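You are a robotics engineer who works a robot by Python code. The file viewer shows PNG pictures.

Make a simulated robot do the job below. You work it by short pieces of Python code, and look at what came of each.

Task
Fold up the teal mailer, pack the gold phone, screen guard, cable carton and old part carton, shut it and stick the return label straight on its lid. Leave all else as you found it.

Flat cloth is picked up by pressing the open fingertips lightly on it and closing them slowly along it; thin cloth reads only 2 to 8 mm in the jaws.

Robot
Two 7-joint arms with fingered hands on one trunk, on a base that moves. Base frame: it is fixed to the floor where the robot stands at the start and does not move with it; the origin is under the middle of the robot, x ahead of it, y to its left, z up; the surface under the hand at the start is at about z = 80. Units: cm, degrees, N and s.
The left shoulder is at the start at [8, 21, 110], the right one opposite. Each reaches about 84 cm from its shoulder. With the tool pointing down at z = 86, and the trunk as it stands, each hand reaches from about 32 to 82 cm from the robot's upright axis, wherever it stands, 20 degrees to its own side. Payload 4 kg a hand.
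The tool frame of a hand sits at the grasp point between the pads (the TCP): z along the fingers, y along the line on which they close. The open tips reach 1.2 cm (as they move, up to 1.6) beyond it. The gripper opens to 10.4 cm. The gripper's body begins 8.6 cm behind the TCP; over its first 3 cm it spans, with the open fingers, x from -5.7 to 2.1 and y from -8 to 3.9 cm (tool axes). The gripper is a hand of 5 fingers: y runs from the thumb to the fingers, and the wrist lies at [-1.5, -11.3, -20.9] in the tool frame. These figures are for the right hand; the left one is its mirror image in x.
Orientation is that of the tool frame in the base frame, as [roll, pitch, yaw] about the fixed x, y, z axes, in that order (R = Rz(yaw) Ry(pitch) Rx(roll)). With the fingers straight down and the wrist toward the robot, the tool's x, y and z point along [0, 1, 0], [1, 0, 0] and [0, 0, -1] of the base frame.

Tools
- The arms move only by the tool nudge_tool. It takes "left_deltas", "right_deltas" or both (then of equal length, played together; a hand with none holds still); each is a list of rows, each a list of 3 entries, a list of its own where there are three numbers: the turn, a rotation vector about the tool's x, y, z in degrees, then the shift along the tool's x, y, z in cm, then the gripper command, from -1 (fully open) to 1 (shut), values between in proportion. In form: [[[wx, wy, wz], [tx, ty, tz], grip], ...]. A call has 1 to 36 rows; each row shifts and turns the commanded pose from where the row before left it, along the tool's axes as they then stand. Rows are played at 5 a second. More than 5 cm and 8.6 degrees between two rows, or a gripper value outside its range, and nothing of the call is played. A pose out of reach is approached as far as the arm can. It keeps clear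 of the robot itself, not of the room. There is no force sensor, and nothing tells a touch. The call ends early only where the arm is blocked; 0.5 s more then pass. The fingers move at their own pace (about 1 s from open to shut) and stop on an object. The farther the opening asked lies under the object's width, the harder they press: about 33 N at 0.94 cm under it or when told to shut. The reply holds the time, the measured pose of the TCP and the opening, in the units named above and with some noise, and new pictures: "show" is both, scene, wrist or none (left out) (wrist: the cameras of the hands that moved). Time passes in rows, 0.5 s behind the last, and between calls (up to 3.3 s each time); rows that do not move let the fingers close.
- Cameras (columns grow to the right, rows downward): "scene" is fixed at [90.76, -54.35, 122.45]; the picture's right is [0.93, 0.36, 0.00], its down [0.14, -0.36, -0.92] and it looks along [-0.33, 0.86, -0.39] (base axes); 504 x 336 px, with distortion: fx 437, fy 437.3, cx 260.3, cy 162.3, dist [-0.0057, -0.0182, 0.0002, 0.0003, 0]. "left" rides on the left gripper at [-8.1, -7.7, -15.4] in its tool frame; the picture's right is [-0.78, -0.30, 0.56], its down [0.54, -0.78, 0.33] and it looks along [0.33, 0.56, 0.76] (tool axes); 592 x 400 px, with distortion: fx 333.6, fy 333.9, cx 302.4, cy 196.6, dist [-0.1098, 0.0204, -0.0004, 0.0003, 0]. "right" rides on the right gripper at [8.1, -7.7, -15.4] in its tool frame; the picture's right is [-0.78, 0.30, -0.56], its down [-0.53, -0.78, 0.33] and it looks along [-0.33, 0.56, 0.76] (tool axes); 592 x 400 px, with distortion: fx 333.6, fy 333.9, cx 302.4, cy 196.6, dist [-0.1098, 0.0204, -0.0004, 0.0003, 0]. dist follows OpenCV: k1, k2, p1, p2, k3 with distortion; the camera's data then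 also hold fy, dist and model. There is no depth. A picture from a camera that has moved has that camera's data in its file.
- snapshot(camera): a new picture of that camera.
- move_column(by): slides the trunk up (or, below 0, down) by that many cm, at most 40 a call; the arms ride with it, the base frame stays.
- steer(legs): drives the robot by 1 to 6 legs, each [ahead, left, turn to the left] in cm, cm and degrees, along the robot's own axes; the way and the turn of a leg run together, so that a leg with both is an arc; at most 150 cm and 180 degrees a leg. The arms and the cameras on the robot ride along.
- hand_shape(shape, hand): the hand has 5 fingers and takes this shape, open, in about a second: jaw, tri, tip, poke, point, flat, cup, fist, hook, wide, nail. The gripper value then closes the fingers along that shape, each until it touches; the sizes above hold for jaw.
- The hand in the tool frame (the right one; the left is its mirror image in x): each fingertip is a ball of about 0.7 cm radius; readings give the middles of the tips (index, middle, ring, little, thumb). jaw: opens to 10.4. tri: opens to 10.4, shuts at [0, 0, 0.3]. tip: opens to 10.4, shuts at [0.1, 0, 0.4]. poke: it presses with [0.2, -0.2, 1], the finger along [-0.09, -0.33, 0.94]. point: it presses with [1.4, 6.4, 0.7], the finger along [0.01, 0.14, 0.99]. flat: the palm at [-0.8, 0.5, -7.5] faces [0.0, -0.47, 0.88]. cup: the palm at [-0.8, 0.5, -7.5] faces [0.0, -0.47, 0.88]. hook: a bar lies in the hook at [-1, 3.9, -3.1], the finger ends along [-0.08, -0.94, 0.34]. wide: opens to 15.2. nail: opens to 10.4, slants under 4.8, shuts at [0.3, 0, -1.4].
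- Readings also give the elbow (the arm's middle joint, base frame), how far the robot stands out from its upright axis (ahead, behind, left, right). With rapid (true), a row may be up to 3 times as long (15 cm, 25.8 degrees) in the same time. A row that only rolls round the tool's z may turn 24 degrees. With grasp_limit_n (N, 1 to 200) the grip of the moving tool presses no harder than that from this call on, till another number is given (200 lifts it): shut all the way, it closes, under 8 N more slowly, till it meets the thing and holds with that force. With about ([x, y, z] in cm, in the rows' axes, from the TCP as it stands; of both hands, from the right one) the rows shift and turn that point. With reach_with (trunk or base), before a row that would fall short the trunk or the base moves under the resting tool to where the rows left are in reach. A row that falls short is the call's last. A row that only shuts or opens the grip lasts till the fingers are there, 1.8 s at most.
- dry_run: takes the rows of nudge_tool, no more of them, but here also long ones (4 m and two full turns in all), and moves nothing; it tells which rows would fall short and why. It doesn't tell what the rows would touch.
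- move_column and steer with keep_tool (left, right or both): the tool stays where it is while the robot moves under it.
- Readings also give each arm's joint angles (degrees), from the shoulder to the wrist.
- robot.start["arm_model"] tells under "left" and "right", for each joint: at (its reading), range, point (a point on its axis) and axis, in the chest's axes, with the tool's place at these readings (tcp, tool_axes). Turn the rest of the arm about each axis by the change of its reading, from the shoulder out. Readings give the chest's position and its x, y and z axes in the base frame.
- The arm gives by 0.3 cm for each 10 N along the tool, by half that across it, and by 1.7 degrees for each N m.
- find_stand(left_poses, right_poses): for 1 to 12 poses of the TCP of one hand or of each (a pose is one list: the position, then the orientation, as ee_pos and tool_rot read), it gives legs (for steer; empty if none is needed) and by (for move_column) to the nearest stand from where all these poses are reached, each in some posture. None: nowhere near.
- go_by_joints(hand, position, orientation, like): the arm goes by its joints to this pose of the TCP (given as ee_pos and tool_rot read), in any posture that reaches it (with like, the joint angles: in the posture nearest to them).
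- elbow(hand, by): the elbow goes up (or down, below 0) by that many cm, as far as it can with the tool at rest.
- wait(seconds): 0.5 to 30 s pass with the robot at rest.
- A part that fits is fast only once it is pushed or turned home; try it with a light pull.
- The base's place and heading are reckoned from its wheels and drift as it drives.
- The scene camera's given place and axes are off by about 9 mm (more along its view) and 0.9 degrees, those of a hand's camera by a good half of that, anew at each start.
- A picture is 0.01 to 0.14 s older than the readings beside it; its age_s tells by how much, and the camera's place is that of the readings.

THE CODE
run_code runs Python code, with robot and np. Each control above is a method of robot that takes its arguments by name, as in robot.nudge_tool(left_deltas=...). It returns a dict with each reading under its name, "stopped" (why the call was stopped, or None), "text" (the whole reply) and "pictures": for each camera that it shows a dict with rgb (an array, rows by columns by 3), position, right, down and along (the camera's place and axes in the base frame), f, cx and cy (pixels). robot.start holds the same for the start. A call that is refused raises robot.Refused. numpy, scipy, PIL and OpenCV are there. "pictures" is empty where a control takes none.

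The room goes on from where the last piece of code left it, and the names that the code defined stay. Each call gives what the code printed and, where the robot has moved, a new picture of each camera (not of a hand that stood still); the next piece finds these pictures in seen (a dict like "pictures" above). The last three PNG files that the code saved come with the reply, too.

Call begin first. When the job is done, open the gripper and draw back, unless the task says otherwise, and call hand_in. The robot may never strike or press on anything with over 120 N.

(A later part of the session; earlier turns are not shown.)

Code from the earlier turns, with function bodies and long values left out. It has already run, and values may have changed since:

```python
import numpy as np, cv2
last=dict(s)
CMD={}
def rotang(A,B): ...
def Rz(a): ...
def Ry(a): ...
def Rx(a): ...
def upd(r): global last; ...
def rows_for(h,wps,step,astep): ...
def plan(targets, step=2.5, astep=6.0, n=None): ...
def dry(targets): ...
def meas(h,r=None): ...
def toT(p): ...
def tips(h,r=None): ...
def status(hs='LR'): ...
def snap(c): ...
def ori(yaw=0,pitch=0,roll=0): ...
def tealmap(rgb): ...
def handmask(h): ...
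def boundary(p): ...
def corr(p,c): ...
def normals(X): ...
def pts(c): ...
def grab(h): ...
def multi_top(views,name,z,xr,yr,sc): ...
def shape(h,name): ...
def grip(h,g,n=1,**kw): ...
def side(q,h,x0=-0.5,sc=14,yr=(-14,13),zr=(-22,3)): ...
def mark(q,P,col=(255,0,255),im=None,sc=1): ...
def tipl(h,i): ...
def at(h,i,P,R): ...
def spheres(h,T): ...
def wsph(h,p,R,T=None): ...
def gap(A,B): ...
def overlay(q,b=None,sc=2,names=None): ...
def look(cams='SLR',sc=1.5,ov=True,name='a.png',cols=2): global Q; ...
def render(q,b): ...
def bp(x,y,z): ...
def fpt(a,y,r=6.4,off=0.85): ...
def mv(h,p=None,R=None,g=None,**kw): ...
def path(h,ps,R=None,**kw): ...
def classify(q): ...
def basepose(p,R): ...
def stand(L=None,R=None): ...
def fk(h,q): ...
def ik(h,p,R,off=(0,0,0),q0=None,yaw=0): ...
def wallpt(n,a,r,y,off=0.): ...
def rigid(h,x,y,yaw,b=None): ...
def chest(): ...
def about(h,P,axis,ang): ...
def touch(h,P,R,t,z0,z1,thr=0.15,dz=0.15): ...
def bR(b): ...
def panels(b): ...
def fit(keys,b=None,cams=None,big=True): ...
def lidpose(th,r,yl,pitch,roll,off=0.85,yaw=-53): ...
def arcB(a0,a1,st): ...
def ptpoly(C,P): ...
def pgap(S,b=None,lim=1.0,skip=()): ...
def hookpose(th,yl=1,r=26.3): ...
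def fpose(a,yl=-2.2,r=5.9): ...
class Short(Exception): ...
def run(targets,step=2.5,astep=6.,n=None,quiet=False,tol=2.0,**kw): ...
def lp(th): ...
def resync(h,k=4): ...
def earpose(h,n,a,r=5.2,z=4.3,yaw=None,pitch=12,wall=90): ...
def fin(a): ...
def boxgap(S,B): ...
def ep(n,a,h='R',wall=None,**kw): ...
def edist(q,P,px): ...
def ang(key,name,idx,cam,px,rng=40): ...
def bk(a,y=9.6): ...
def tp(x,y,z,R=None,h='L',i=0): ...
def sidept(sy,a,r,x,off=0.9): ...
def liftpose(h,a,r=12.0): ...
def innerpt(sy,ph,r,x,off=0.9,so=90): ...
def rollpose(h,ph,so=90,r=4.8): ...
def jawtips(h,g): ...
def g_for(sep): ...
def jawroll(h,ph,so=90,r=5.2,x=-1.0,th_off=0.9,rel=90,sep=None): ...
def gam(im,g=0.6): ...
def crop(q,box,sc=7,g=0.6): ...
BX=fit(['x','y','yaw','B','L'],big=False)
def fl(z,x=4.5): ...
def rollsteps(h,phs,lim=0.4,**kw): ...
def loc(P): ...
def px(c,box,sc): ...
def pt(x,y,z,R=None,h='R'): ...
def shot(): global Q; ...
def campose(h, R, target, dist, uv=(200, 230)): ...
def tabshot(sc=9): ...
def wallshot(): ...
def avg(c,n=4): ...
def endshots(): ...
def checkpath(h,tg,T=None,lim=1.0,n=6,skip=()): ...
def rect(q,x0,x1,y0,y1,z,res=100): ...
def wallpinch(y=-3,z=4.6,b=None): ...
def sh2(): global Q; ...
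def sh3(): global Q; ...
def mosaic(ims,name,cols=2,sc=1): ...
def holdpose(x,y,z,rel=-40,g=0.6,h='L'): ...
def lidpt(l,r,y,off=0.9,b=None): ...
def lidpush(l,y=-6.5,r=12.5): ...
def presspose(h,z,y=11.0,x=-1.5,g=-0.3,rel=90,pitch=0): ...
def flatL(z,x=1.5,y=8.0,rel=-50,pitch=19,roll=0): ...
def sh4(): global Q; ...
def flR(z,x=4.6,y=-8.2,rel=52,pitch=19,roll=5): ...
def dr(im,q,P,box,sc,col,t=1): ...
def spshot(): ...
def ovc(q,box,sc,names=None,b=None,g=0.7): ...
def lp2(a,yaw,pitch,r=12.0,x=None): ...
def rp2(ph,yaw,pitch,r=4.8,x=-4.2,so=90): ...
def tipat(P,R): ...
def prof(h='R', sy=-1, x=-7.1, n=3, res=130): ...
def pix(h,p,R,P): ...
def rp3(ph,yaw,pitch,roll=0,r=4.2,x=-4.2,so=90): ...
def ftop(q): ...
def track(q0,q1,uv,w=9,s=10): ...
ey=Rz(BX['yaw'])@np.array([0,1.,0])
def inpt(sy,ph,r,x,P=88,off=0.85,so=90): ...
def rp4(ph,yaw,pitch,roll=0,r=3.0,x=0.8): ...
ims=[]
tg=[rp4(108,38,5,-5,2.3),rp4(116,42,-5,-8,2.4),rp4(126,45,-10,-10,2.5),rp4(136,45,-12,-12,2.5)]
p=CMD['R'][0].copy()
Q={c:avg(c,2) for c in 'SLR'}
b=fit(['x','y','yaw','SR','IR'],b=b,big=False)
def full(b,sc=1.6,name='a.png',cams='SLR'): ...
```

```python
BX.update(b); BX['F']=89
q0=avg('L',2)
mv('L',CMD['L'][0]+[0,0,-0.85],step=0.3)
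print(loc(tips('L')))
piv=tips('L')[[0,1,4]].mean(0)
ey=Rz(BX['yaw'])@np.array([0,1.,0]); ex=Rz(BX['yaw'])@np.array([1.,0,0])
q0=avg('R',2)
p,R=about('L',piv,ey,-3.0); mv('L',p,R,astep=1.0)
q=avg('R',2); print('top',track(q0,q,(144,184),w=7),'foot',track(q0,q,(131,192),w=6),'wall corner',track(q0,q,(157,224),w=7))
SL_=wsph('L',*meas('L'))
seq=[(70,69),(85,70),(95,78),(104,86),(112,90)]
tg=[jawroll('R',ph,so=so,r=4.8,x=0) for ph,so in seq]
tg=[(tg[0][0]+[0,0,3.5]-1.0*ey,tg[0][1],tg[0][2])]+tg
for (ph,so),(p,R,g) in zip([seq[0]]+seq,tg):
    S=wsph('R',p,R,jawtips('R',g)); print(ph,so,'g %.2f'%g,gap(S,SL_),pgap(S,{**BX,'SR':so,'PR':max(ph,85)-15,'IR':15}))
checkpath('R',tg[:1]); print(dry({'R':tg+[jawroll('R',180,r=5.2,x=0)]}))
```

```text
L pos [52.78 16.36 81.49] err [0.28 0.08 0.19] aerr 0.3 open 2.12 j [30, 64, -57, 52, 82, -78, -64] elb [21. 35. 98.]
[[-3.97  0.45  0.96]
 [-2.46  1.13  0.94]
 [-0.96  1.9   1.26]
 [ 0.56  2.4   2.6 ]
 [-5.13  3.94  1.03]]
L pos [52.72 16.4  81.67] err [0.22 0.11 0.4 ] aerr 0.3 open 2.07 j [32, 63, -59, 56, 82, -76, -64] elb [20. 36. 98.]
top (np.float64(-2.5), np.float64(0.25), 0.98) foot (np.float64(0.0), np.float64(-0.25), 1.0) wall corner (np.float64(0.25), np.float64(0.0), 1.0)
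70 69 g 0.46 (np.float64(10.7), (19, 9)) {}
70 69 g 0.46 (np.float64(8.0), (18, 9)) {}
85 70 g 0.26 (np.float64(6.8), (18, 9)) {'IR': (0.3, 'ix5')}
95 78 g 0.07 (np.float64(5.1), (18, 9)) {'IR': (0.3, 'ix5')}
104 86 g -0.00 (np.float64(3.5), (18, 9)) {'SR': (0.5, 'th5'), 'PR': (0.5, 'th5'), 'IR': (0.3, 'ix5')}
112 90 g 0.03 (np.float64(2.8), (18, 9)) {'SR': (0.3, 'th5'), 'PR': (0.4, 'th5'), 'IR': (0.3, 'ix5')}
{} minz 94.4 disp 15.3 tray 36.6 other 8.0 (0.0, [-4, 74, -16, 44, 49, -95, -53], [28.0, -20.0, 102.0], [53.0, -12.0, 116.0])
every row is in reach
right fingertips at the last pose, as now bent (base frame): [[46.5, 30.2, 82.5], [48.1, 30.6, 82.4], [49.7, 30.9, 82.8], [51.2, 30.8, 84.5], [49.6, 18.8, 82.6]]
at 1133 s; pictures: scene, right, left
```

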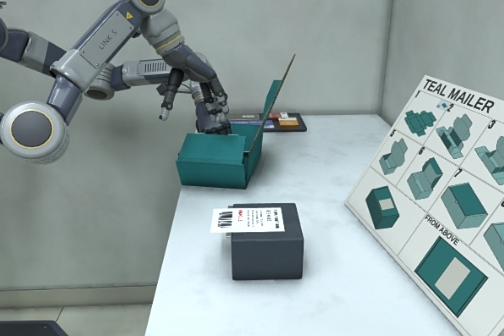

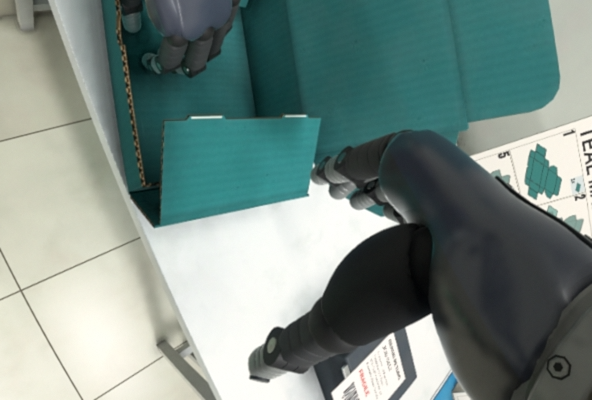

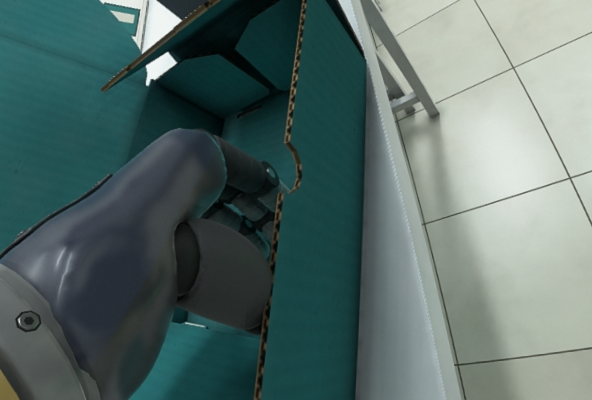

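```python
tg=[(p,R,min(g,0.0)) if False else (p,R,g) for p,R,g in tg]
run({'R':tg[:2]},step=2.0,quiet=True)
ims=[]
for t_ in tg[2:]:
    run({'R':[t_]},step=0.7,quiet=True); print(np.round((meas('R')[0]-CMD['R'][0])@Rz(BX['yaw']),2),last['right_opening'])
Q={c:avg(c,2) for c in 'SLR'}; ims+=[crop(Q['R'],(100,100,400,340),2.4),crop(Q['L'],(90,0,370,200),2.6)]
rollsteps('R',[122,132],r=4.8,x=0)
Q={c:avg(c,2) for c in 'SLR'}; ims+=[crop(Q['R'],(100,100,400,340),2.4),crop(Q['L'],(90,0,370,200),2.6)]
mosaic(ims,'a.png')
```

```text
[ 0.06 -0.02 -0.15] 3.77
[-0.03 -0.03 -0.13] 4.93
[ 0.07 -0.02 -0.14] 5.22
[0.07 0.11 0.18] 5.09
122 err [ 0.14 -0.26  0.06] aerr 0.3 g 0.13 open 3.93 want 4.5
132 err [0.   0.08 0.15] aerr 0.3 g 0.20 open 3.95 want 4.2
at 1142 s; pictures: scene, right, a.png
```

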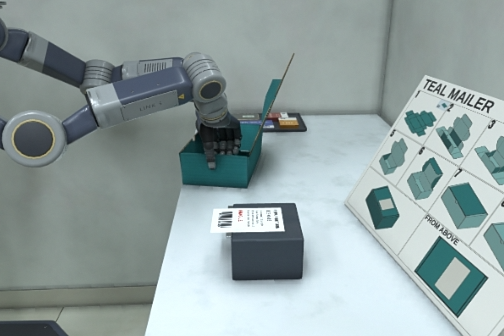

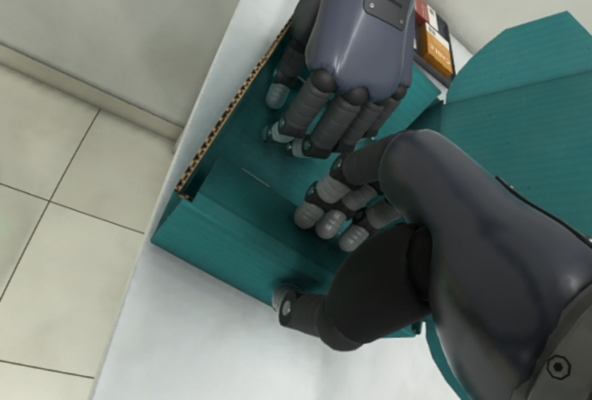

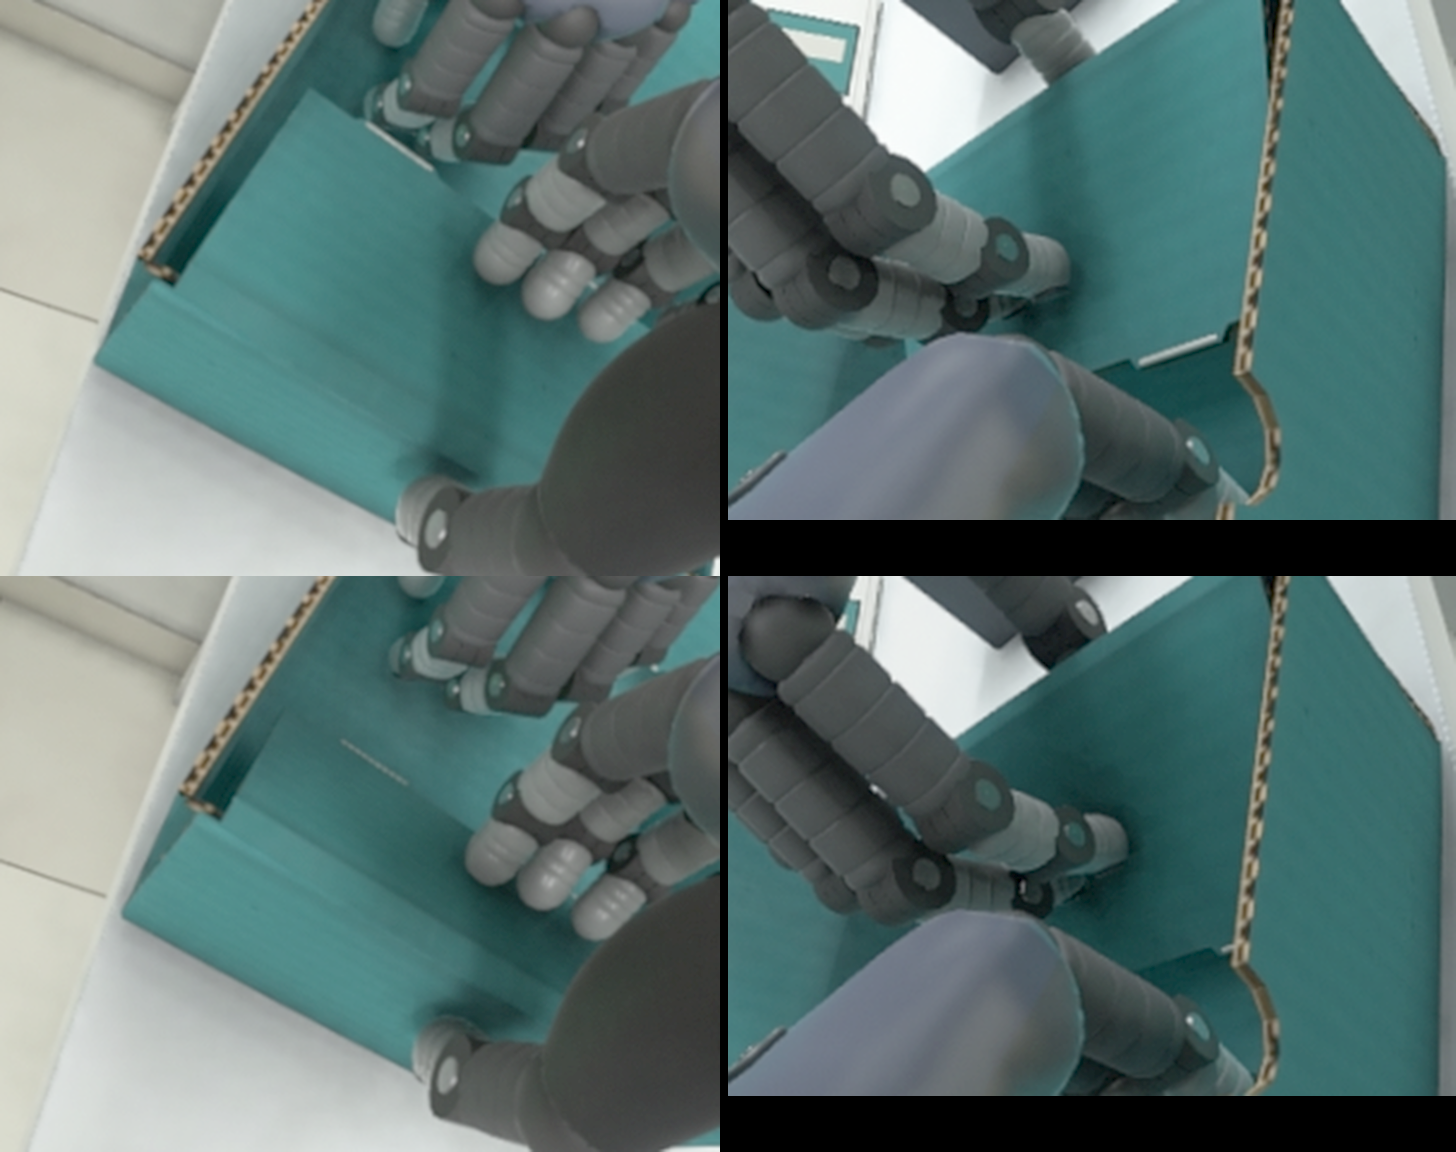

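```python
ims=[]
for phs in ([142,152],[162,170],[177,182]):
    rollsteps('R',phs,r=5.0,x=0,lim=0.6)
    Q={c:avg(c,2) for c in 'SLR'}; ims+=[crop(Q['R'],(130,100,400,340),2.4),crop(Q['L'],(130,0,370,200),2.8)]
mosaic(ims,'a.png')
```

```text
142 err [-0.    0.05  0.07] aerr 0.3 g 0.27 open 3.52 want 3.8
152 err [ 0.02 -0.06  0.14] aerr 0.3 g 0.39 open 3.18 want 3.2
162 err [0.03 0.04 0.3 ] aerr 0.1 g 0.53 open 2.69 want 2.5
170 err [0.14 0.31 0.65] aerr 0.6 g 0.65 open 2.36 want 1.8
jam
177 err [0.13 0.35 0.75] aerr 0.9 g 0.76 open 2.26 want 1.2
jam
at 1146 s; pictures: scene, right, a.png
```

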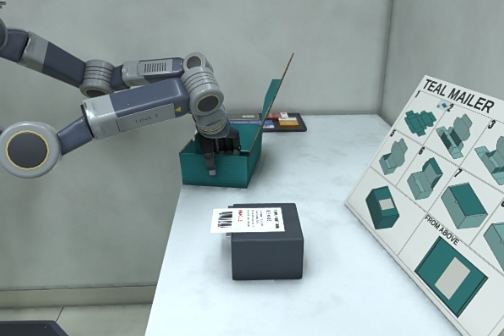

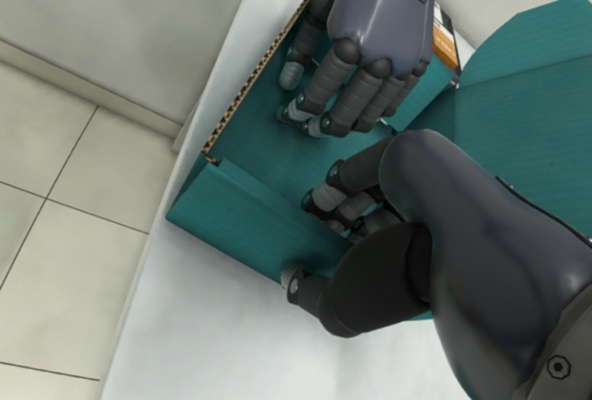

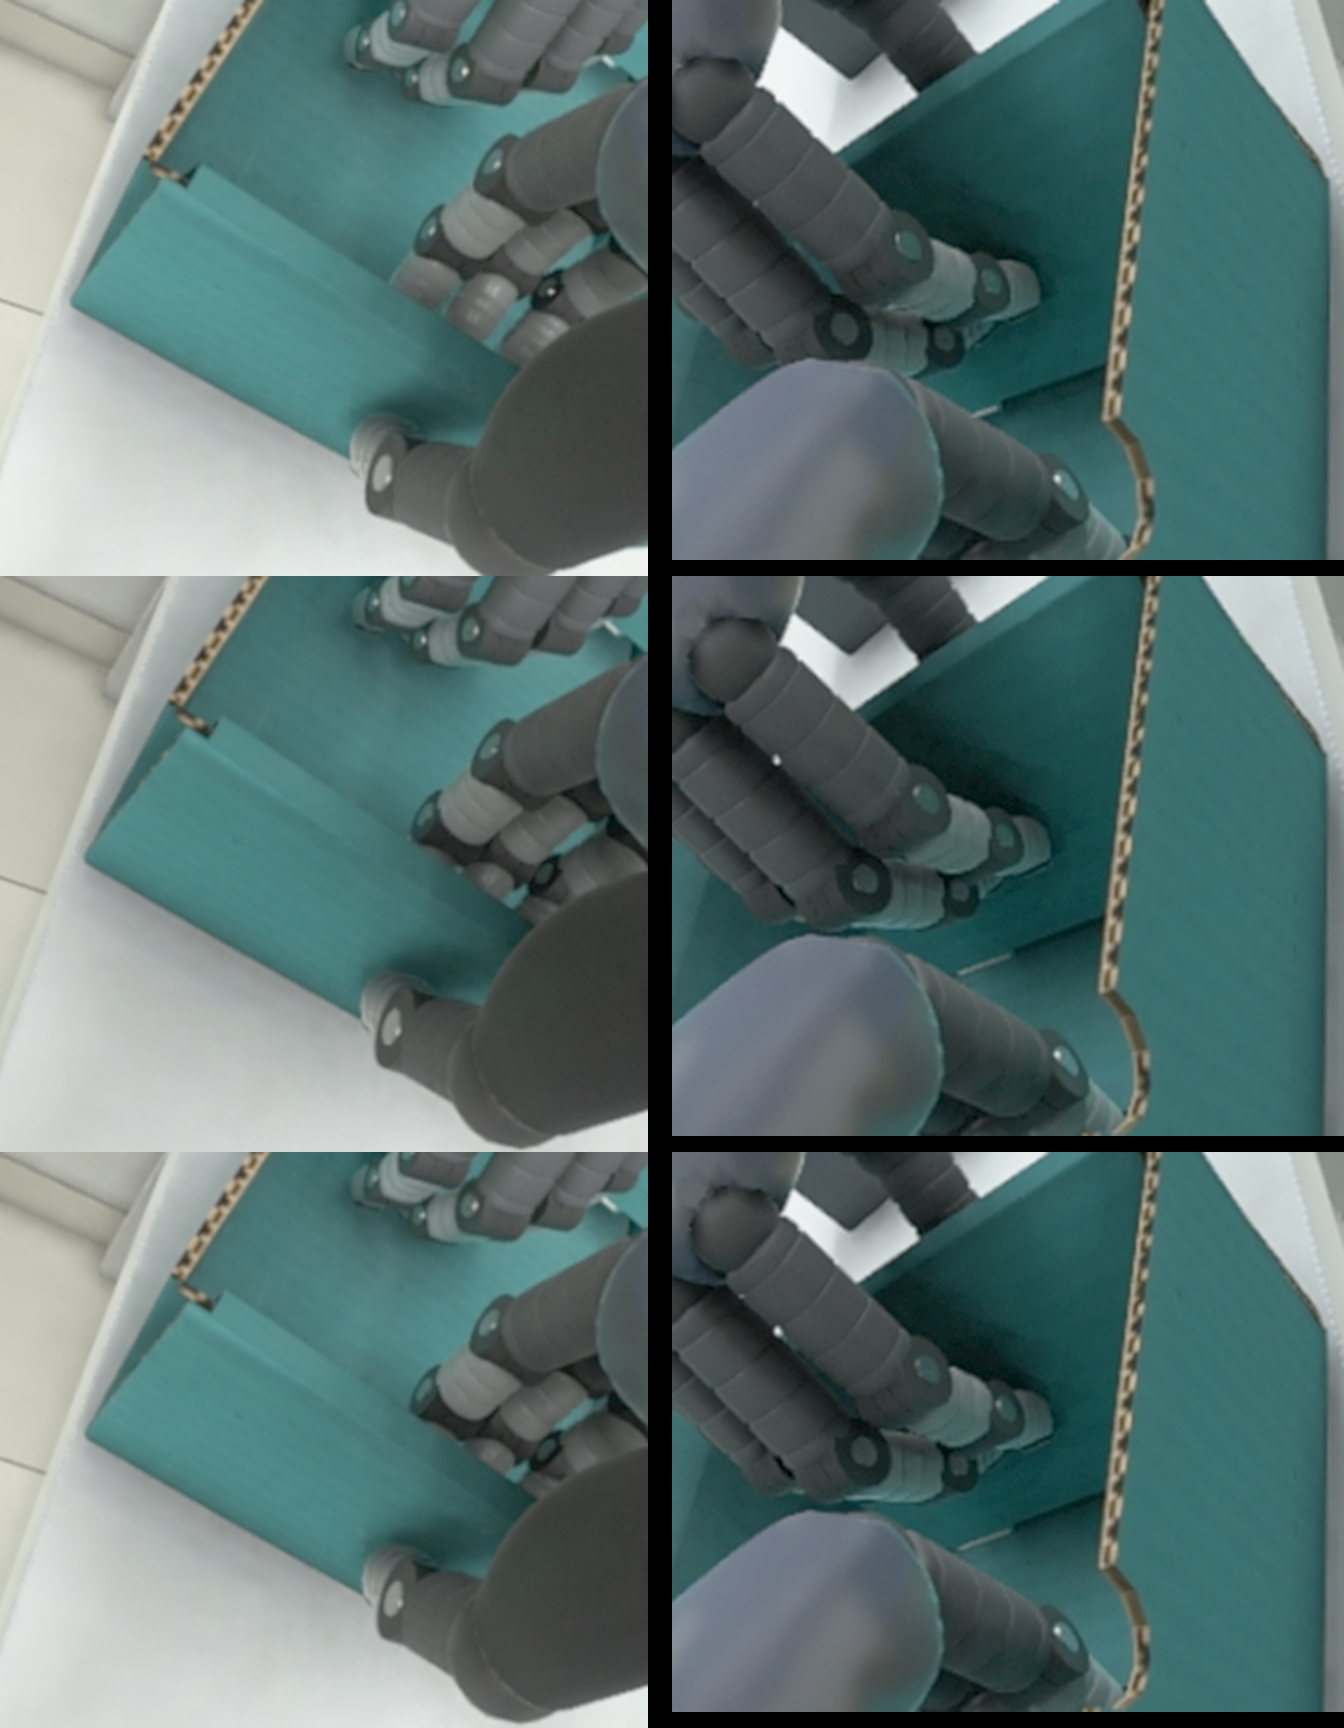

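```python
ims=[]
def shR():
    global Q
    Q={c:avg(c,2) for c in 'LR'}; ims.extend([crop(Q['R'],(150,120,400,340),2.6),crop(Q['L'],(150,0,330,170),3.4)])
    print(np.round((meas('R')[0]-CMD['R'][0])@Rz(BX['yaw']),2),'aerr %.1f'%rotang(meas('R')[1],CMD['R'][1]),last['right_opening'],loc(tips('R'))[[0,1,4]].tolist())
for dz in (0.6,0.35,0.25):
    mv('R',CMD['R'][0]+[0,0,dz],step=0.2,quiet=True); shR()
mosaic(ims,'a.png')
```

```text
[0.07 0.02 0.15] aerr 0.4 1.94 [[-0.49, -9.35, 3.48], [1.14, -9.34, 3.53], [0.03, -12.0, 3.67]]
[-0.06 -0.   -0.12] aerr 0.4 1.74 [[-0.73, -9.43, 3.56], [1.01, -9.37, 3.61], [-0.04, -12.08, 3.74]]
[-0.02  0.12 -0.17] aerr 0.4 1.4 [[-0.63, -9.48, 3.57], [1.09, -9.53, 3.89], [-0.03, -11.99, 3.68]]
at 1149 s; pictures: scene, right, a.png
```

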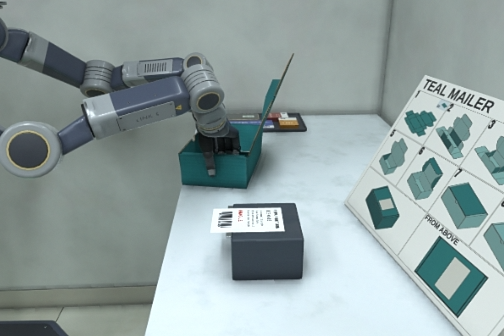

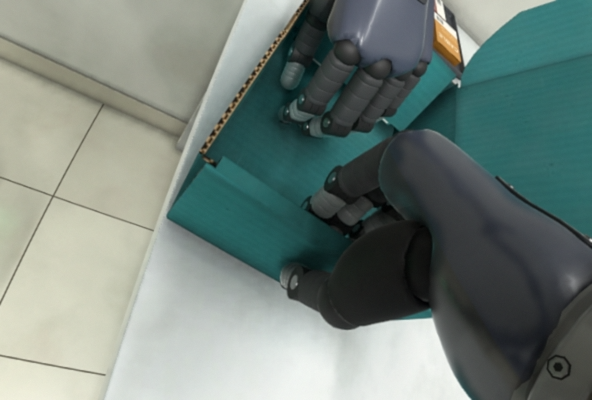

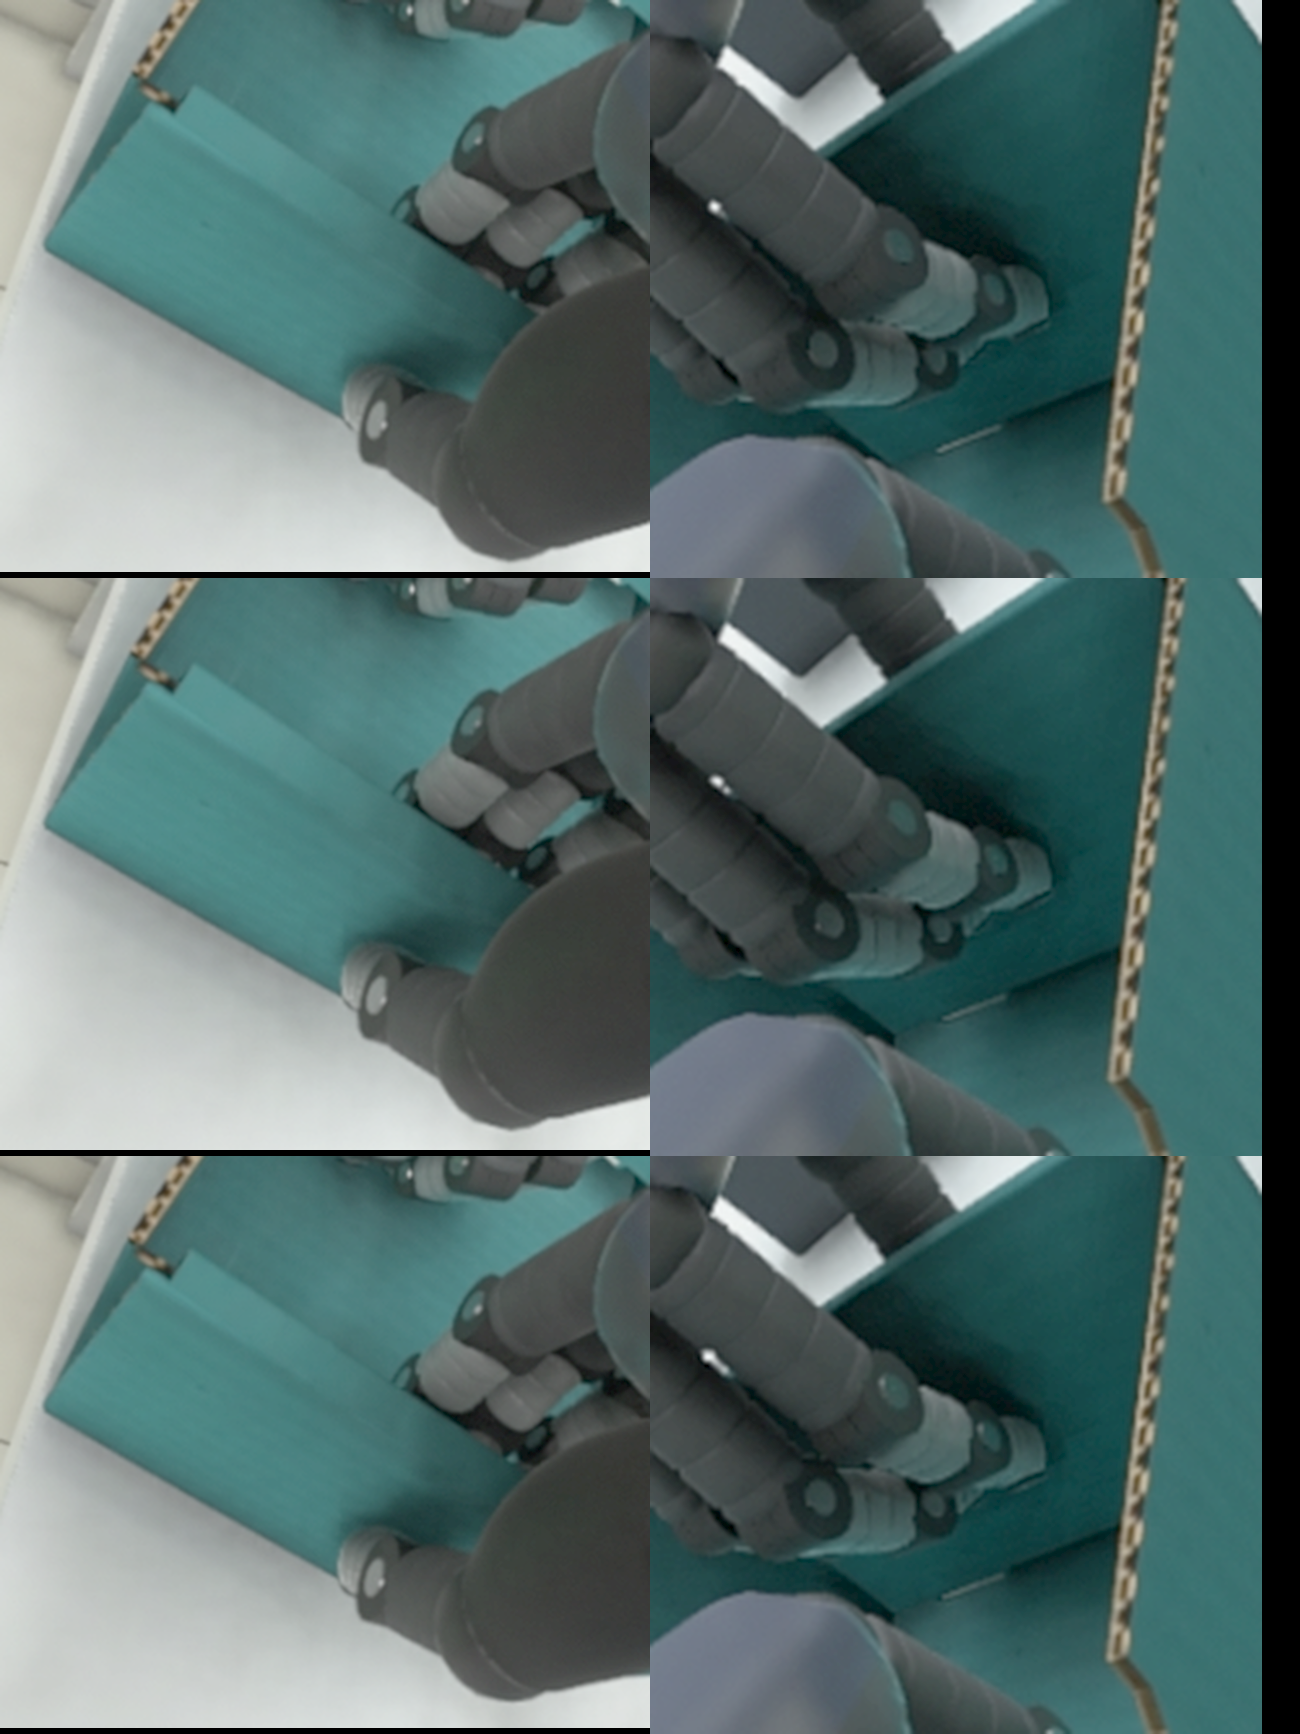

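```python
ims=[]
grip('R',0.9,n=3); shR()
grip('R',1.0,n=3); shR()
mv('R',CMD['R'][0]+[0,0,-0.7],step=0.15,quiet=True); shR()
mosaic(ims,'a.png')
```

```text
[0.05 0.15 0.1 ] aerr 0.3 0.98 [[-0.44, -9.68, 4.0], [1.15, -9.61, 4.15], [0.09, -11.64, 4.17]]
[-0.02  0.08  0.03] aerr 0.4 0.76 [[-0.47, -9.98, 3.88], [1.06, -9.84, 4.05], [-0.02, -11.63, 4.03]]
[0.01 0.06 0.36] aerr 0.8 0.79 [[-0.37, -9.94, 3.55], [1.09, -9.85, 3.69], [-0.06, -11.66, 3.58]]
at 1154 s; pictures: scene, right, a.png
```

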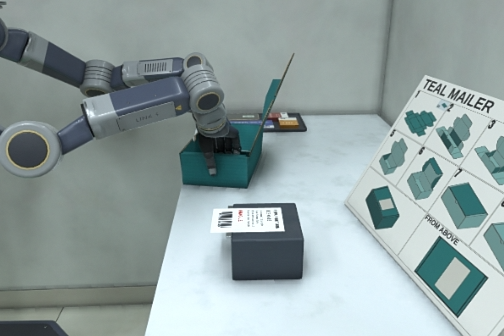

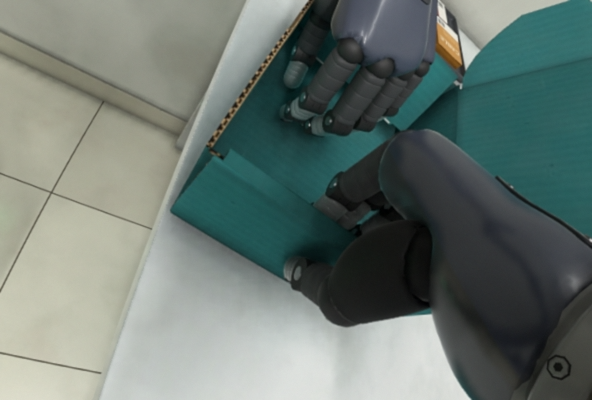

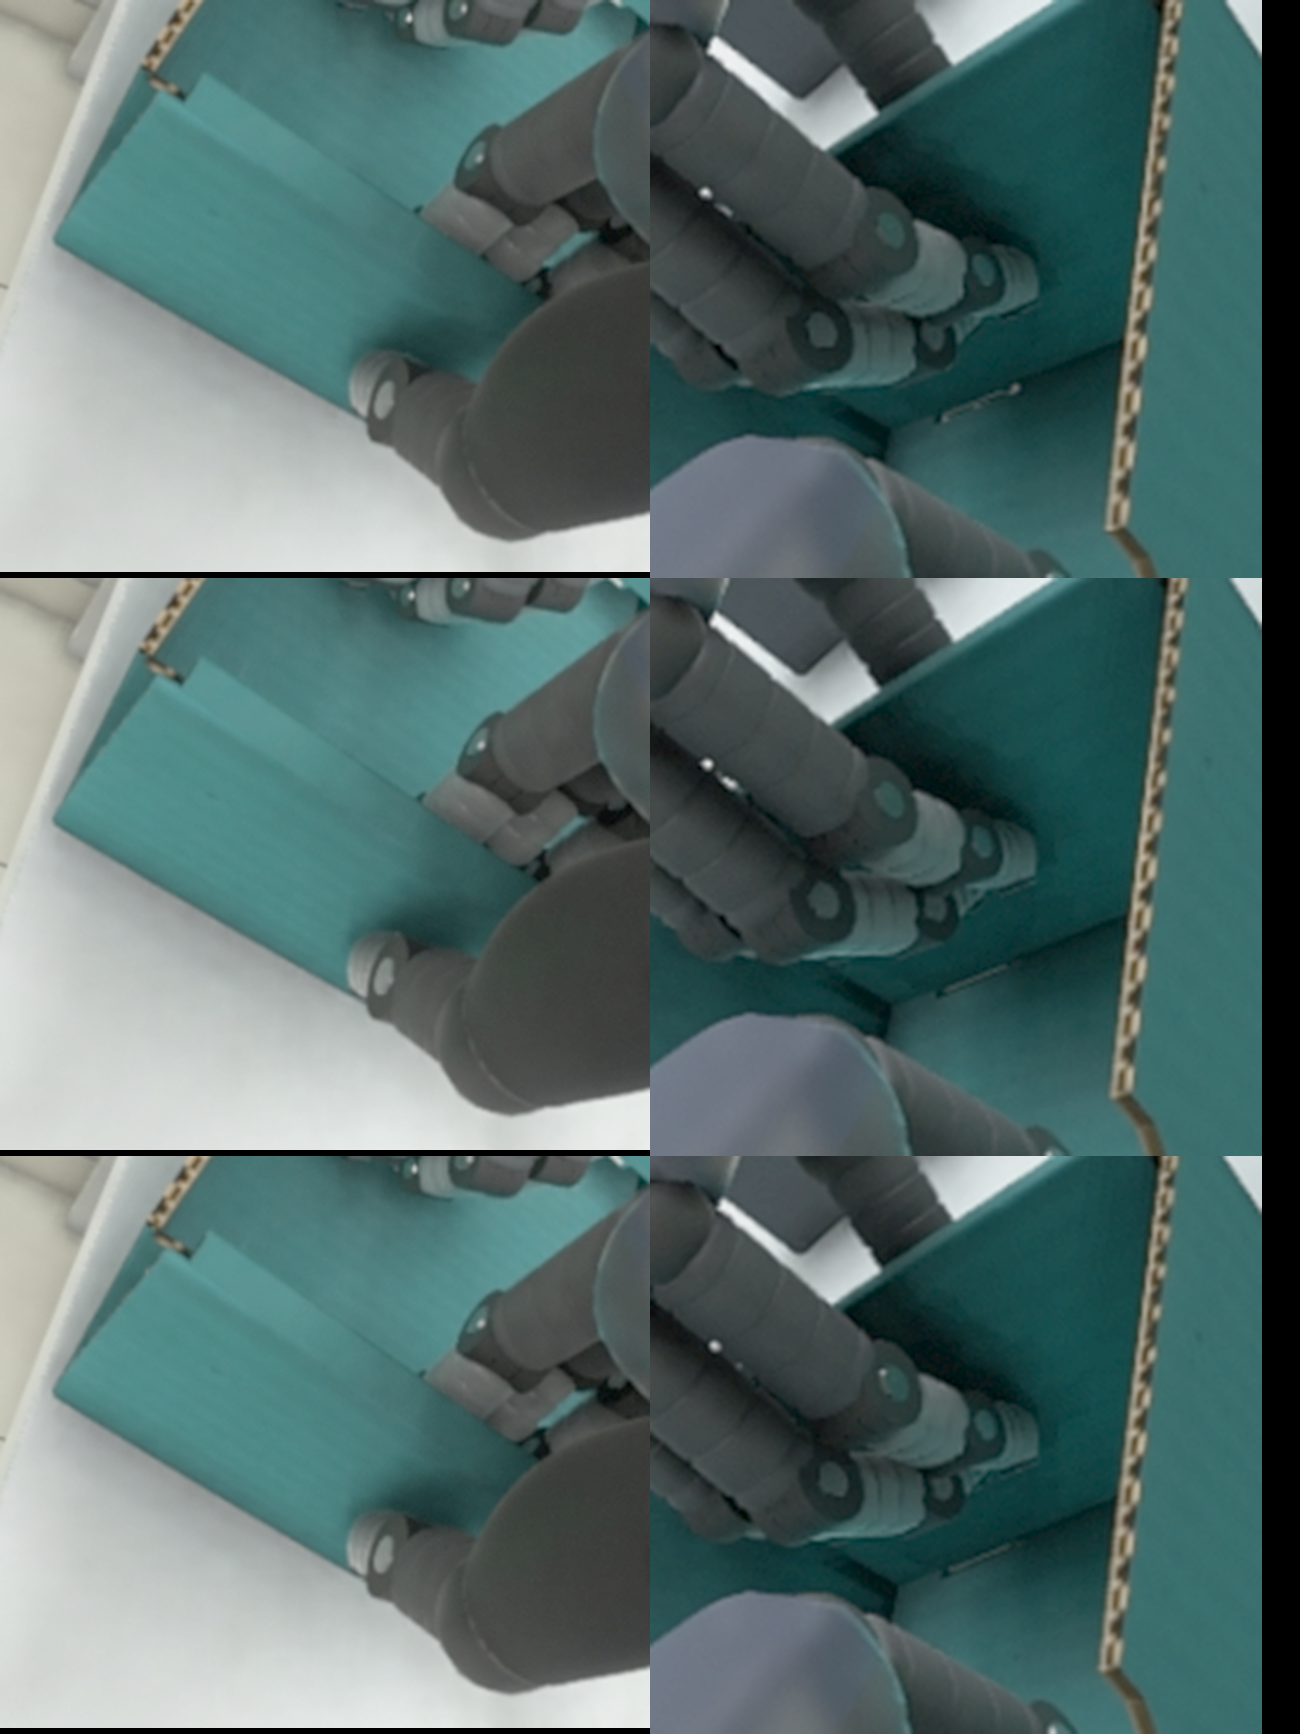

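```python
ims=[]
grip('R',0.8,n=4); shR()
grip('R',0.6,n=4); shR()
grip('R',0.2,n=4); shR()
mosaic(ims,'a.png')
```

```text
[-0.   -0.03 -0.13] aerr 0.3 1.23 [[-0.17, -9.8, 3.02], [1.15, -9.67, 3.15], [0.1, -12.09, 3.18]]
[-0.01 -0.08  0.  ] aerr 0.2 2.08 [[-0.66, -9.32, 3.11], [1.03, -9.39, 3.09], [-0.03, -12.9, 3.26]]
[-0.01 -0.06 -0.01] aerr 0.2 4.12 [[-0.68, -8.25, 3.01], [1.04, -8.31, 3.05], [-0.0, -13.87, 3.25]]
at 1159 s; pictures: scene, right, a.png
```

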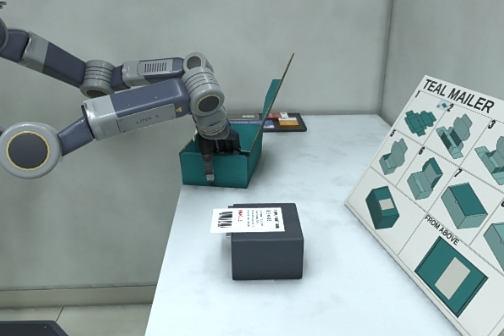

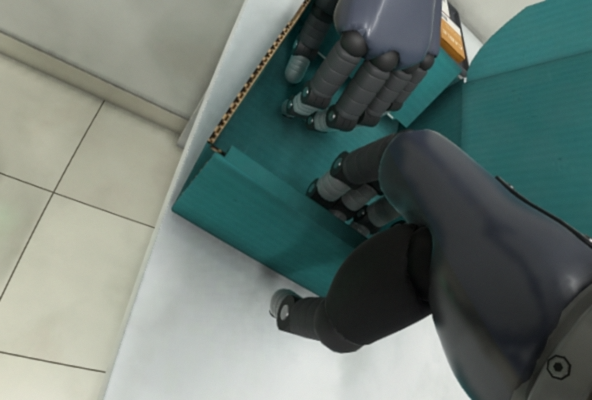

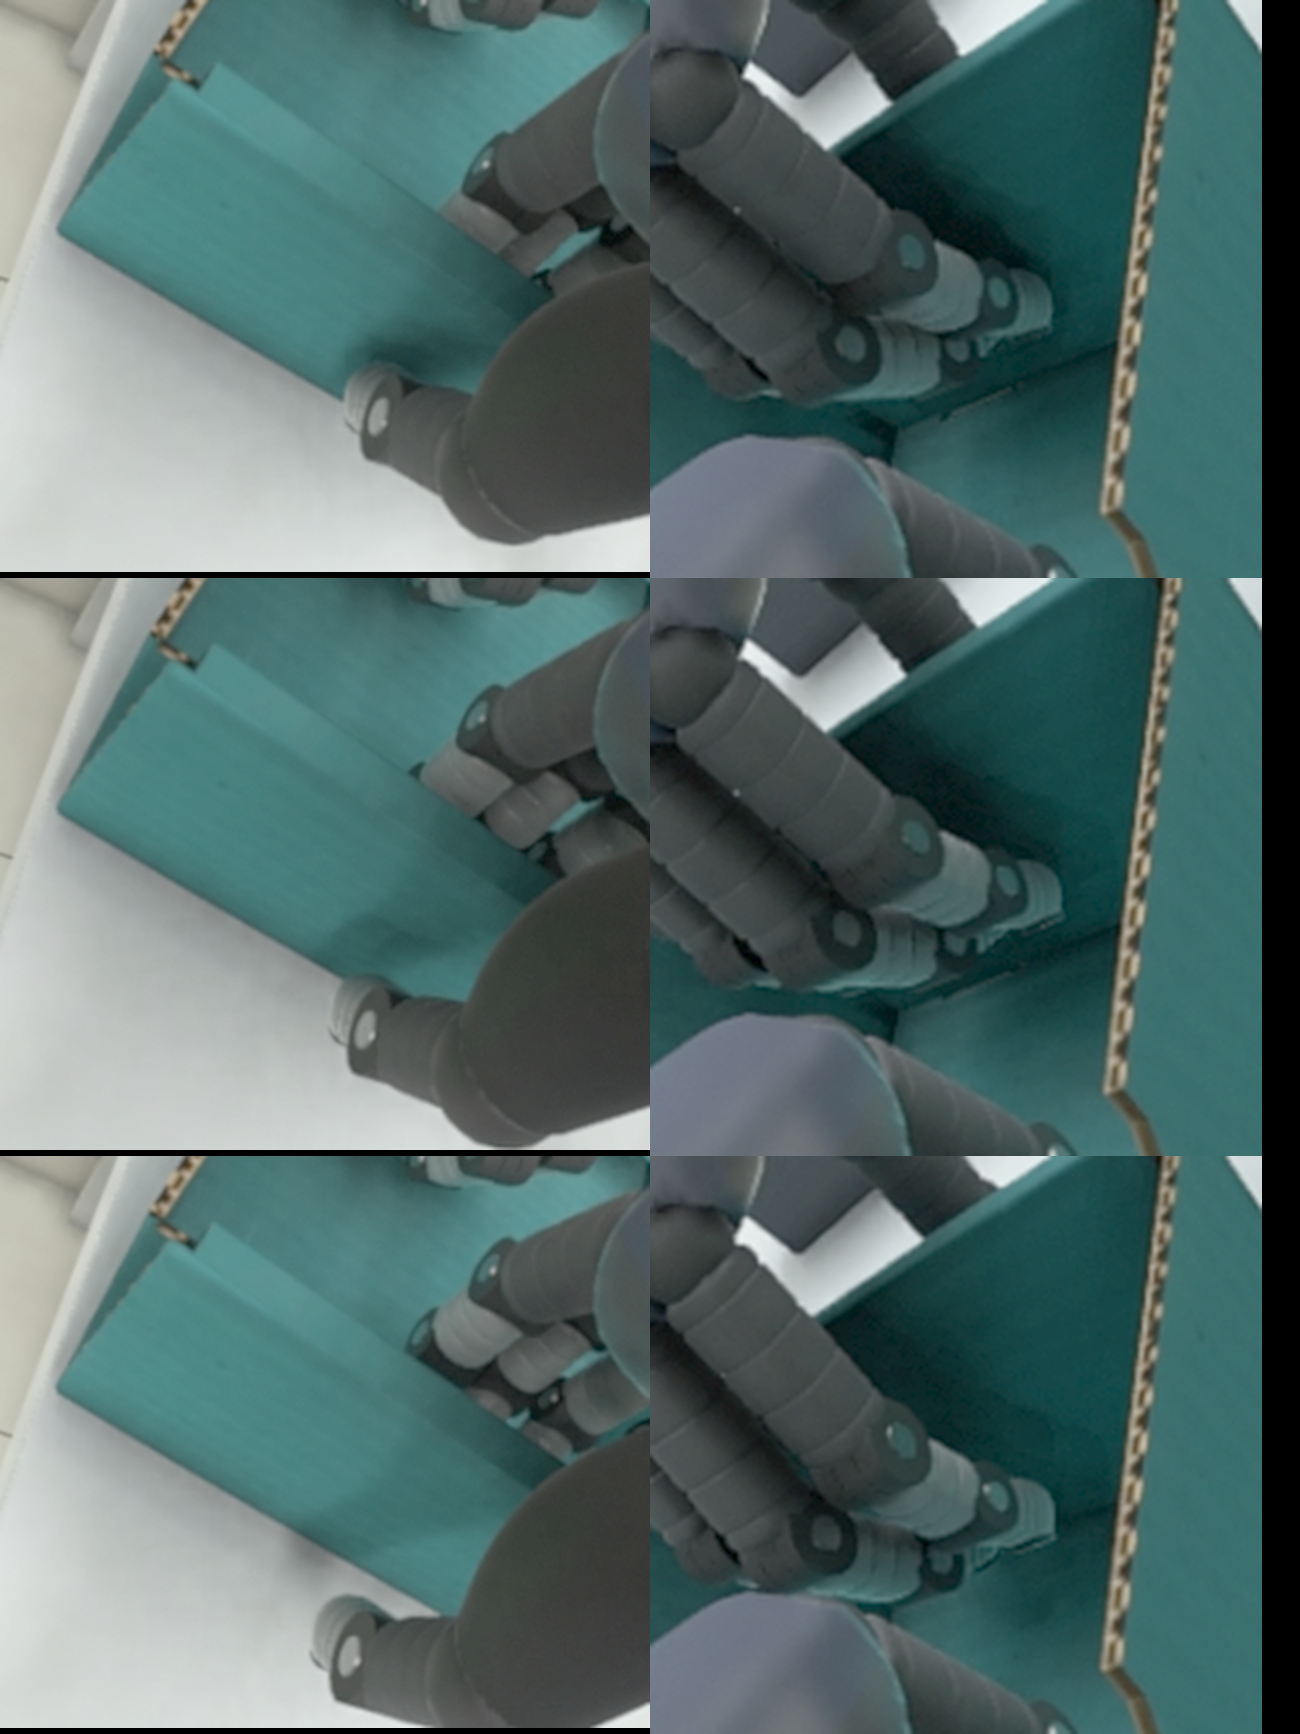

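```python
BX.update(SR=90,PR=90,IR=90)
Lhold=(CMD['L'][0].copy(),CMD['L'][1].copy()); BXhold=dict(BX)
mv('R',CMD['R'][0]+[0,0,12],step=1.5,quiet=True)
p,R=about('L',piv,ey,3.0); mv('L',p,R,astep=1.5,quiet=True)
run({'L':[(CMD['L'][0]+[0,0,0.7]+0.3*ex,None,None),(CMD['L'][0]+[0,0,1.2]+2*ex,None,None),(CMD['L'][0]+[0,0,13]+2*ex,None,None)]},step=1.2,quiet=True)
Q={c:avg(c,3) for c in 'SLR'}
b=fit(['x','y','yaw','B','L','F'],big=True); BX.update(b)
mosaic([crop(Q['L'],(0,0,592,400),1.6,0.8),crop(Q['R'],(0,0,592,400),1.6,0.8),crop(Q['S'],(160,100,290,200),6.5)],'a.png')
```

```text
fit 2561 {'x': 56.6, 'y': 13.5, 'yaw': -11.4, 'B': 83.0, 'L': -13.1, 'F': 91.0}
at 1165 s; pictures: scene, right, left, a.png
```

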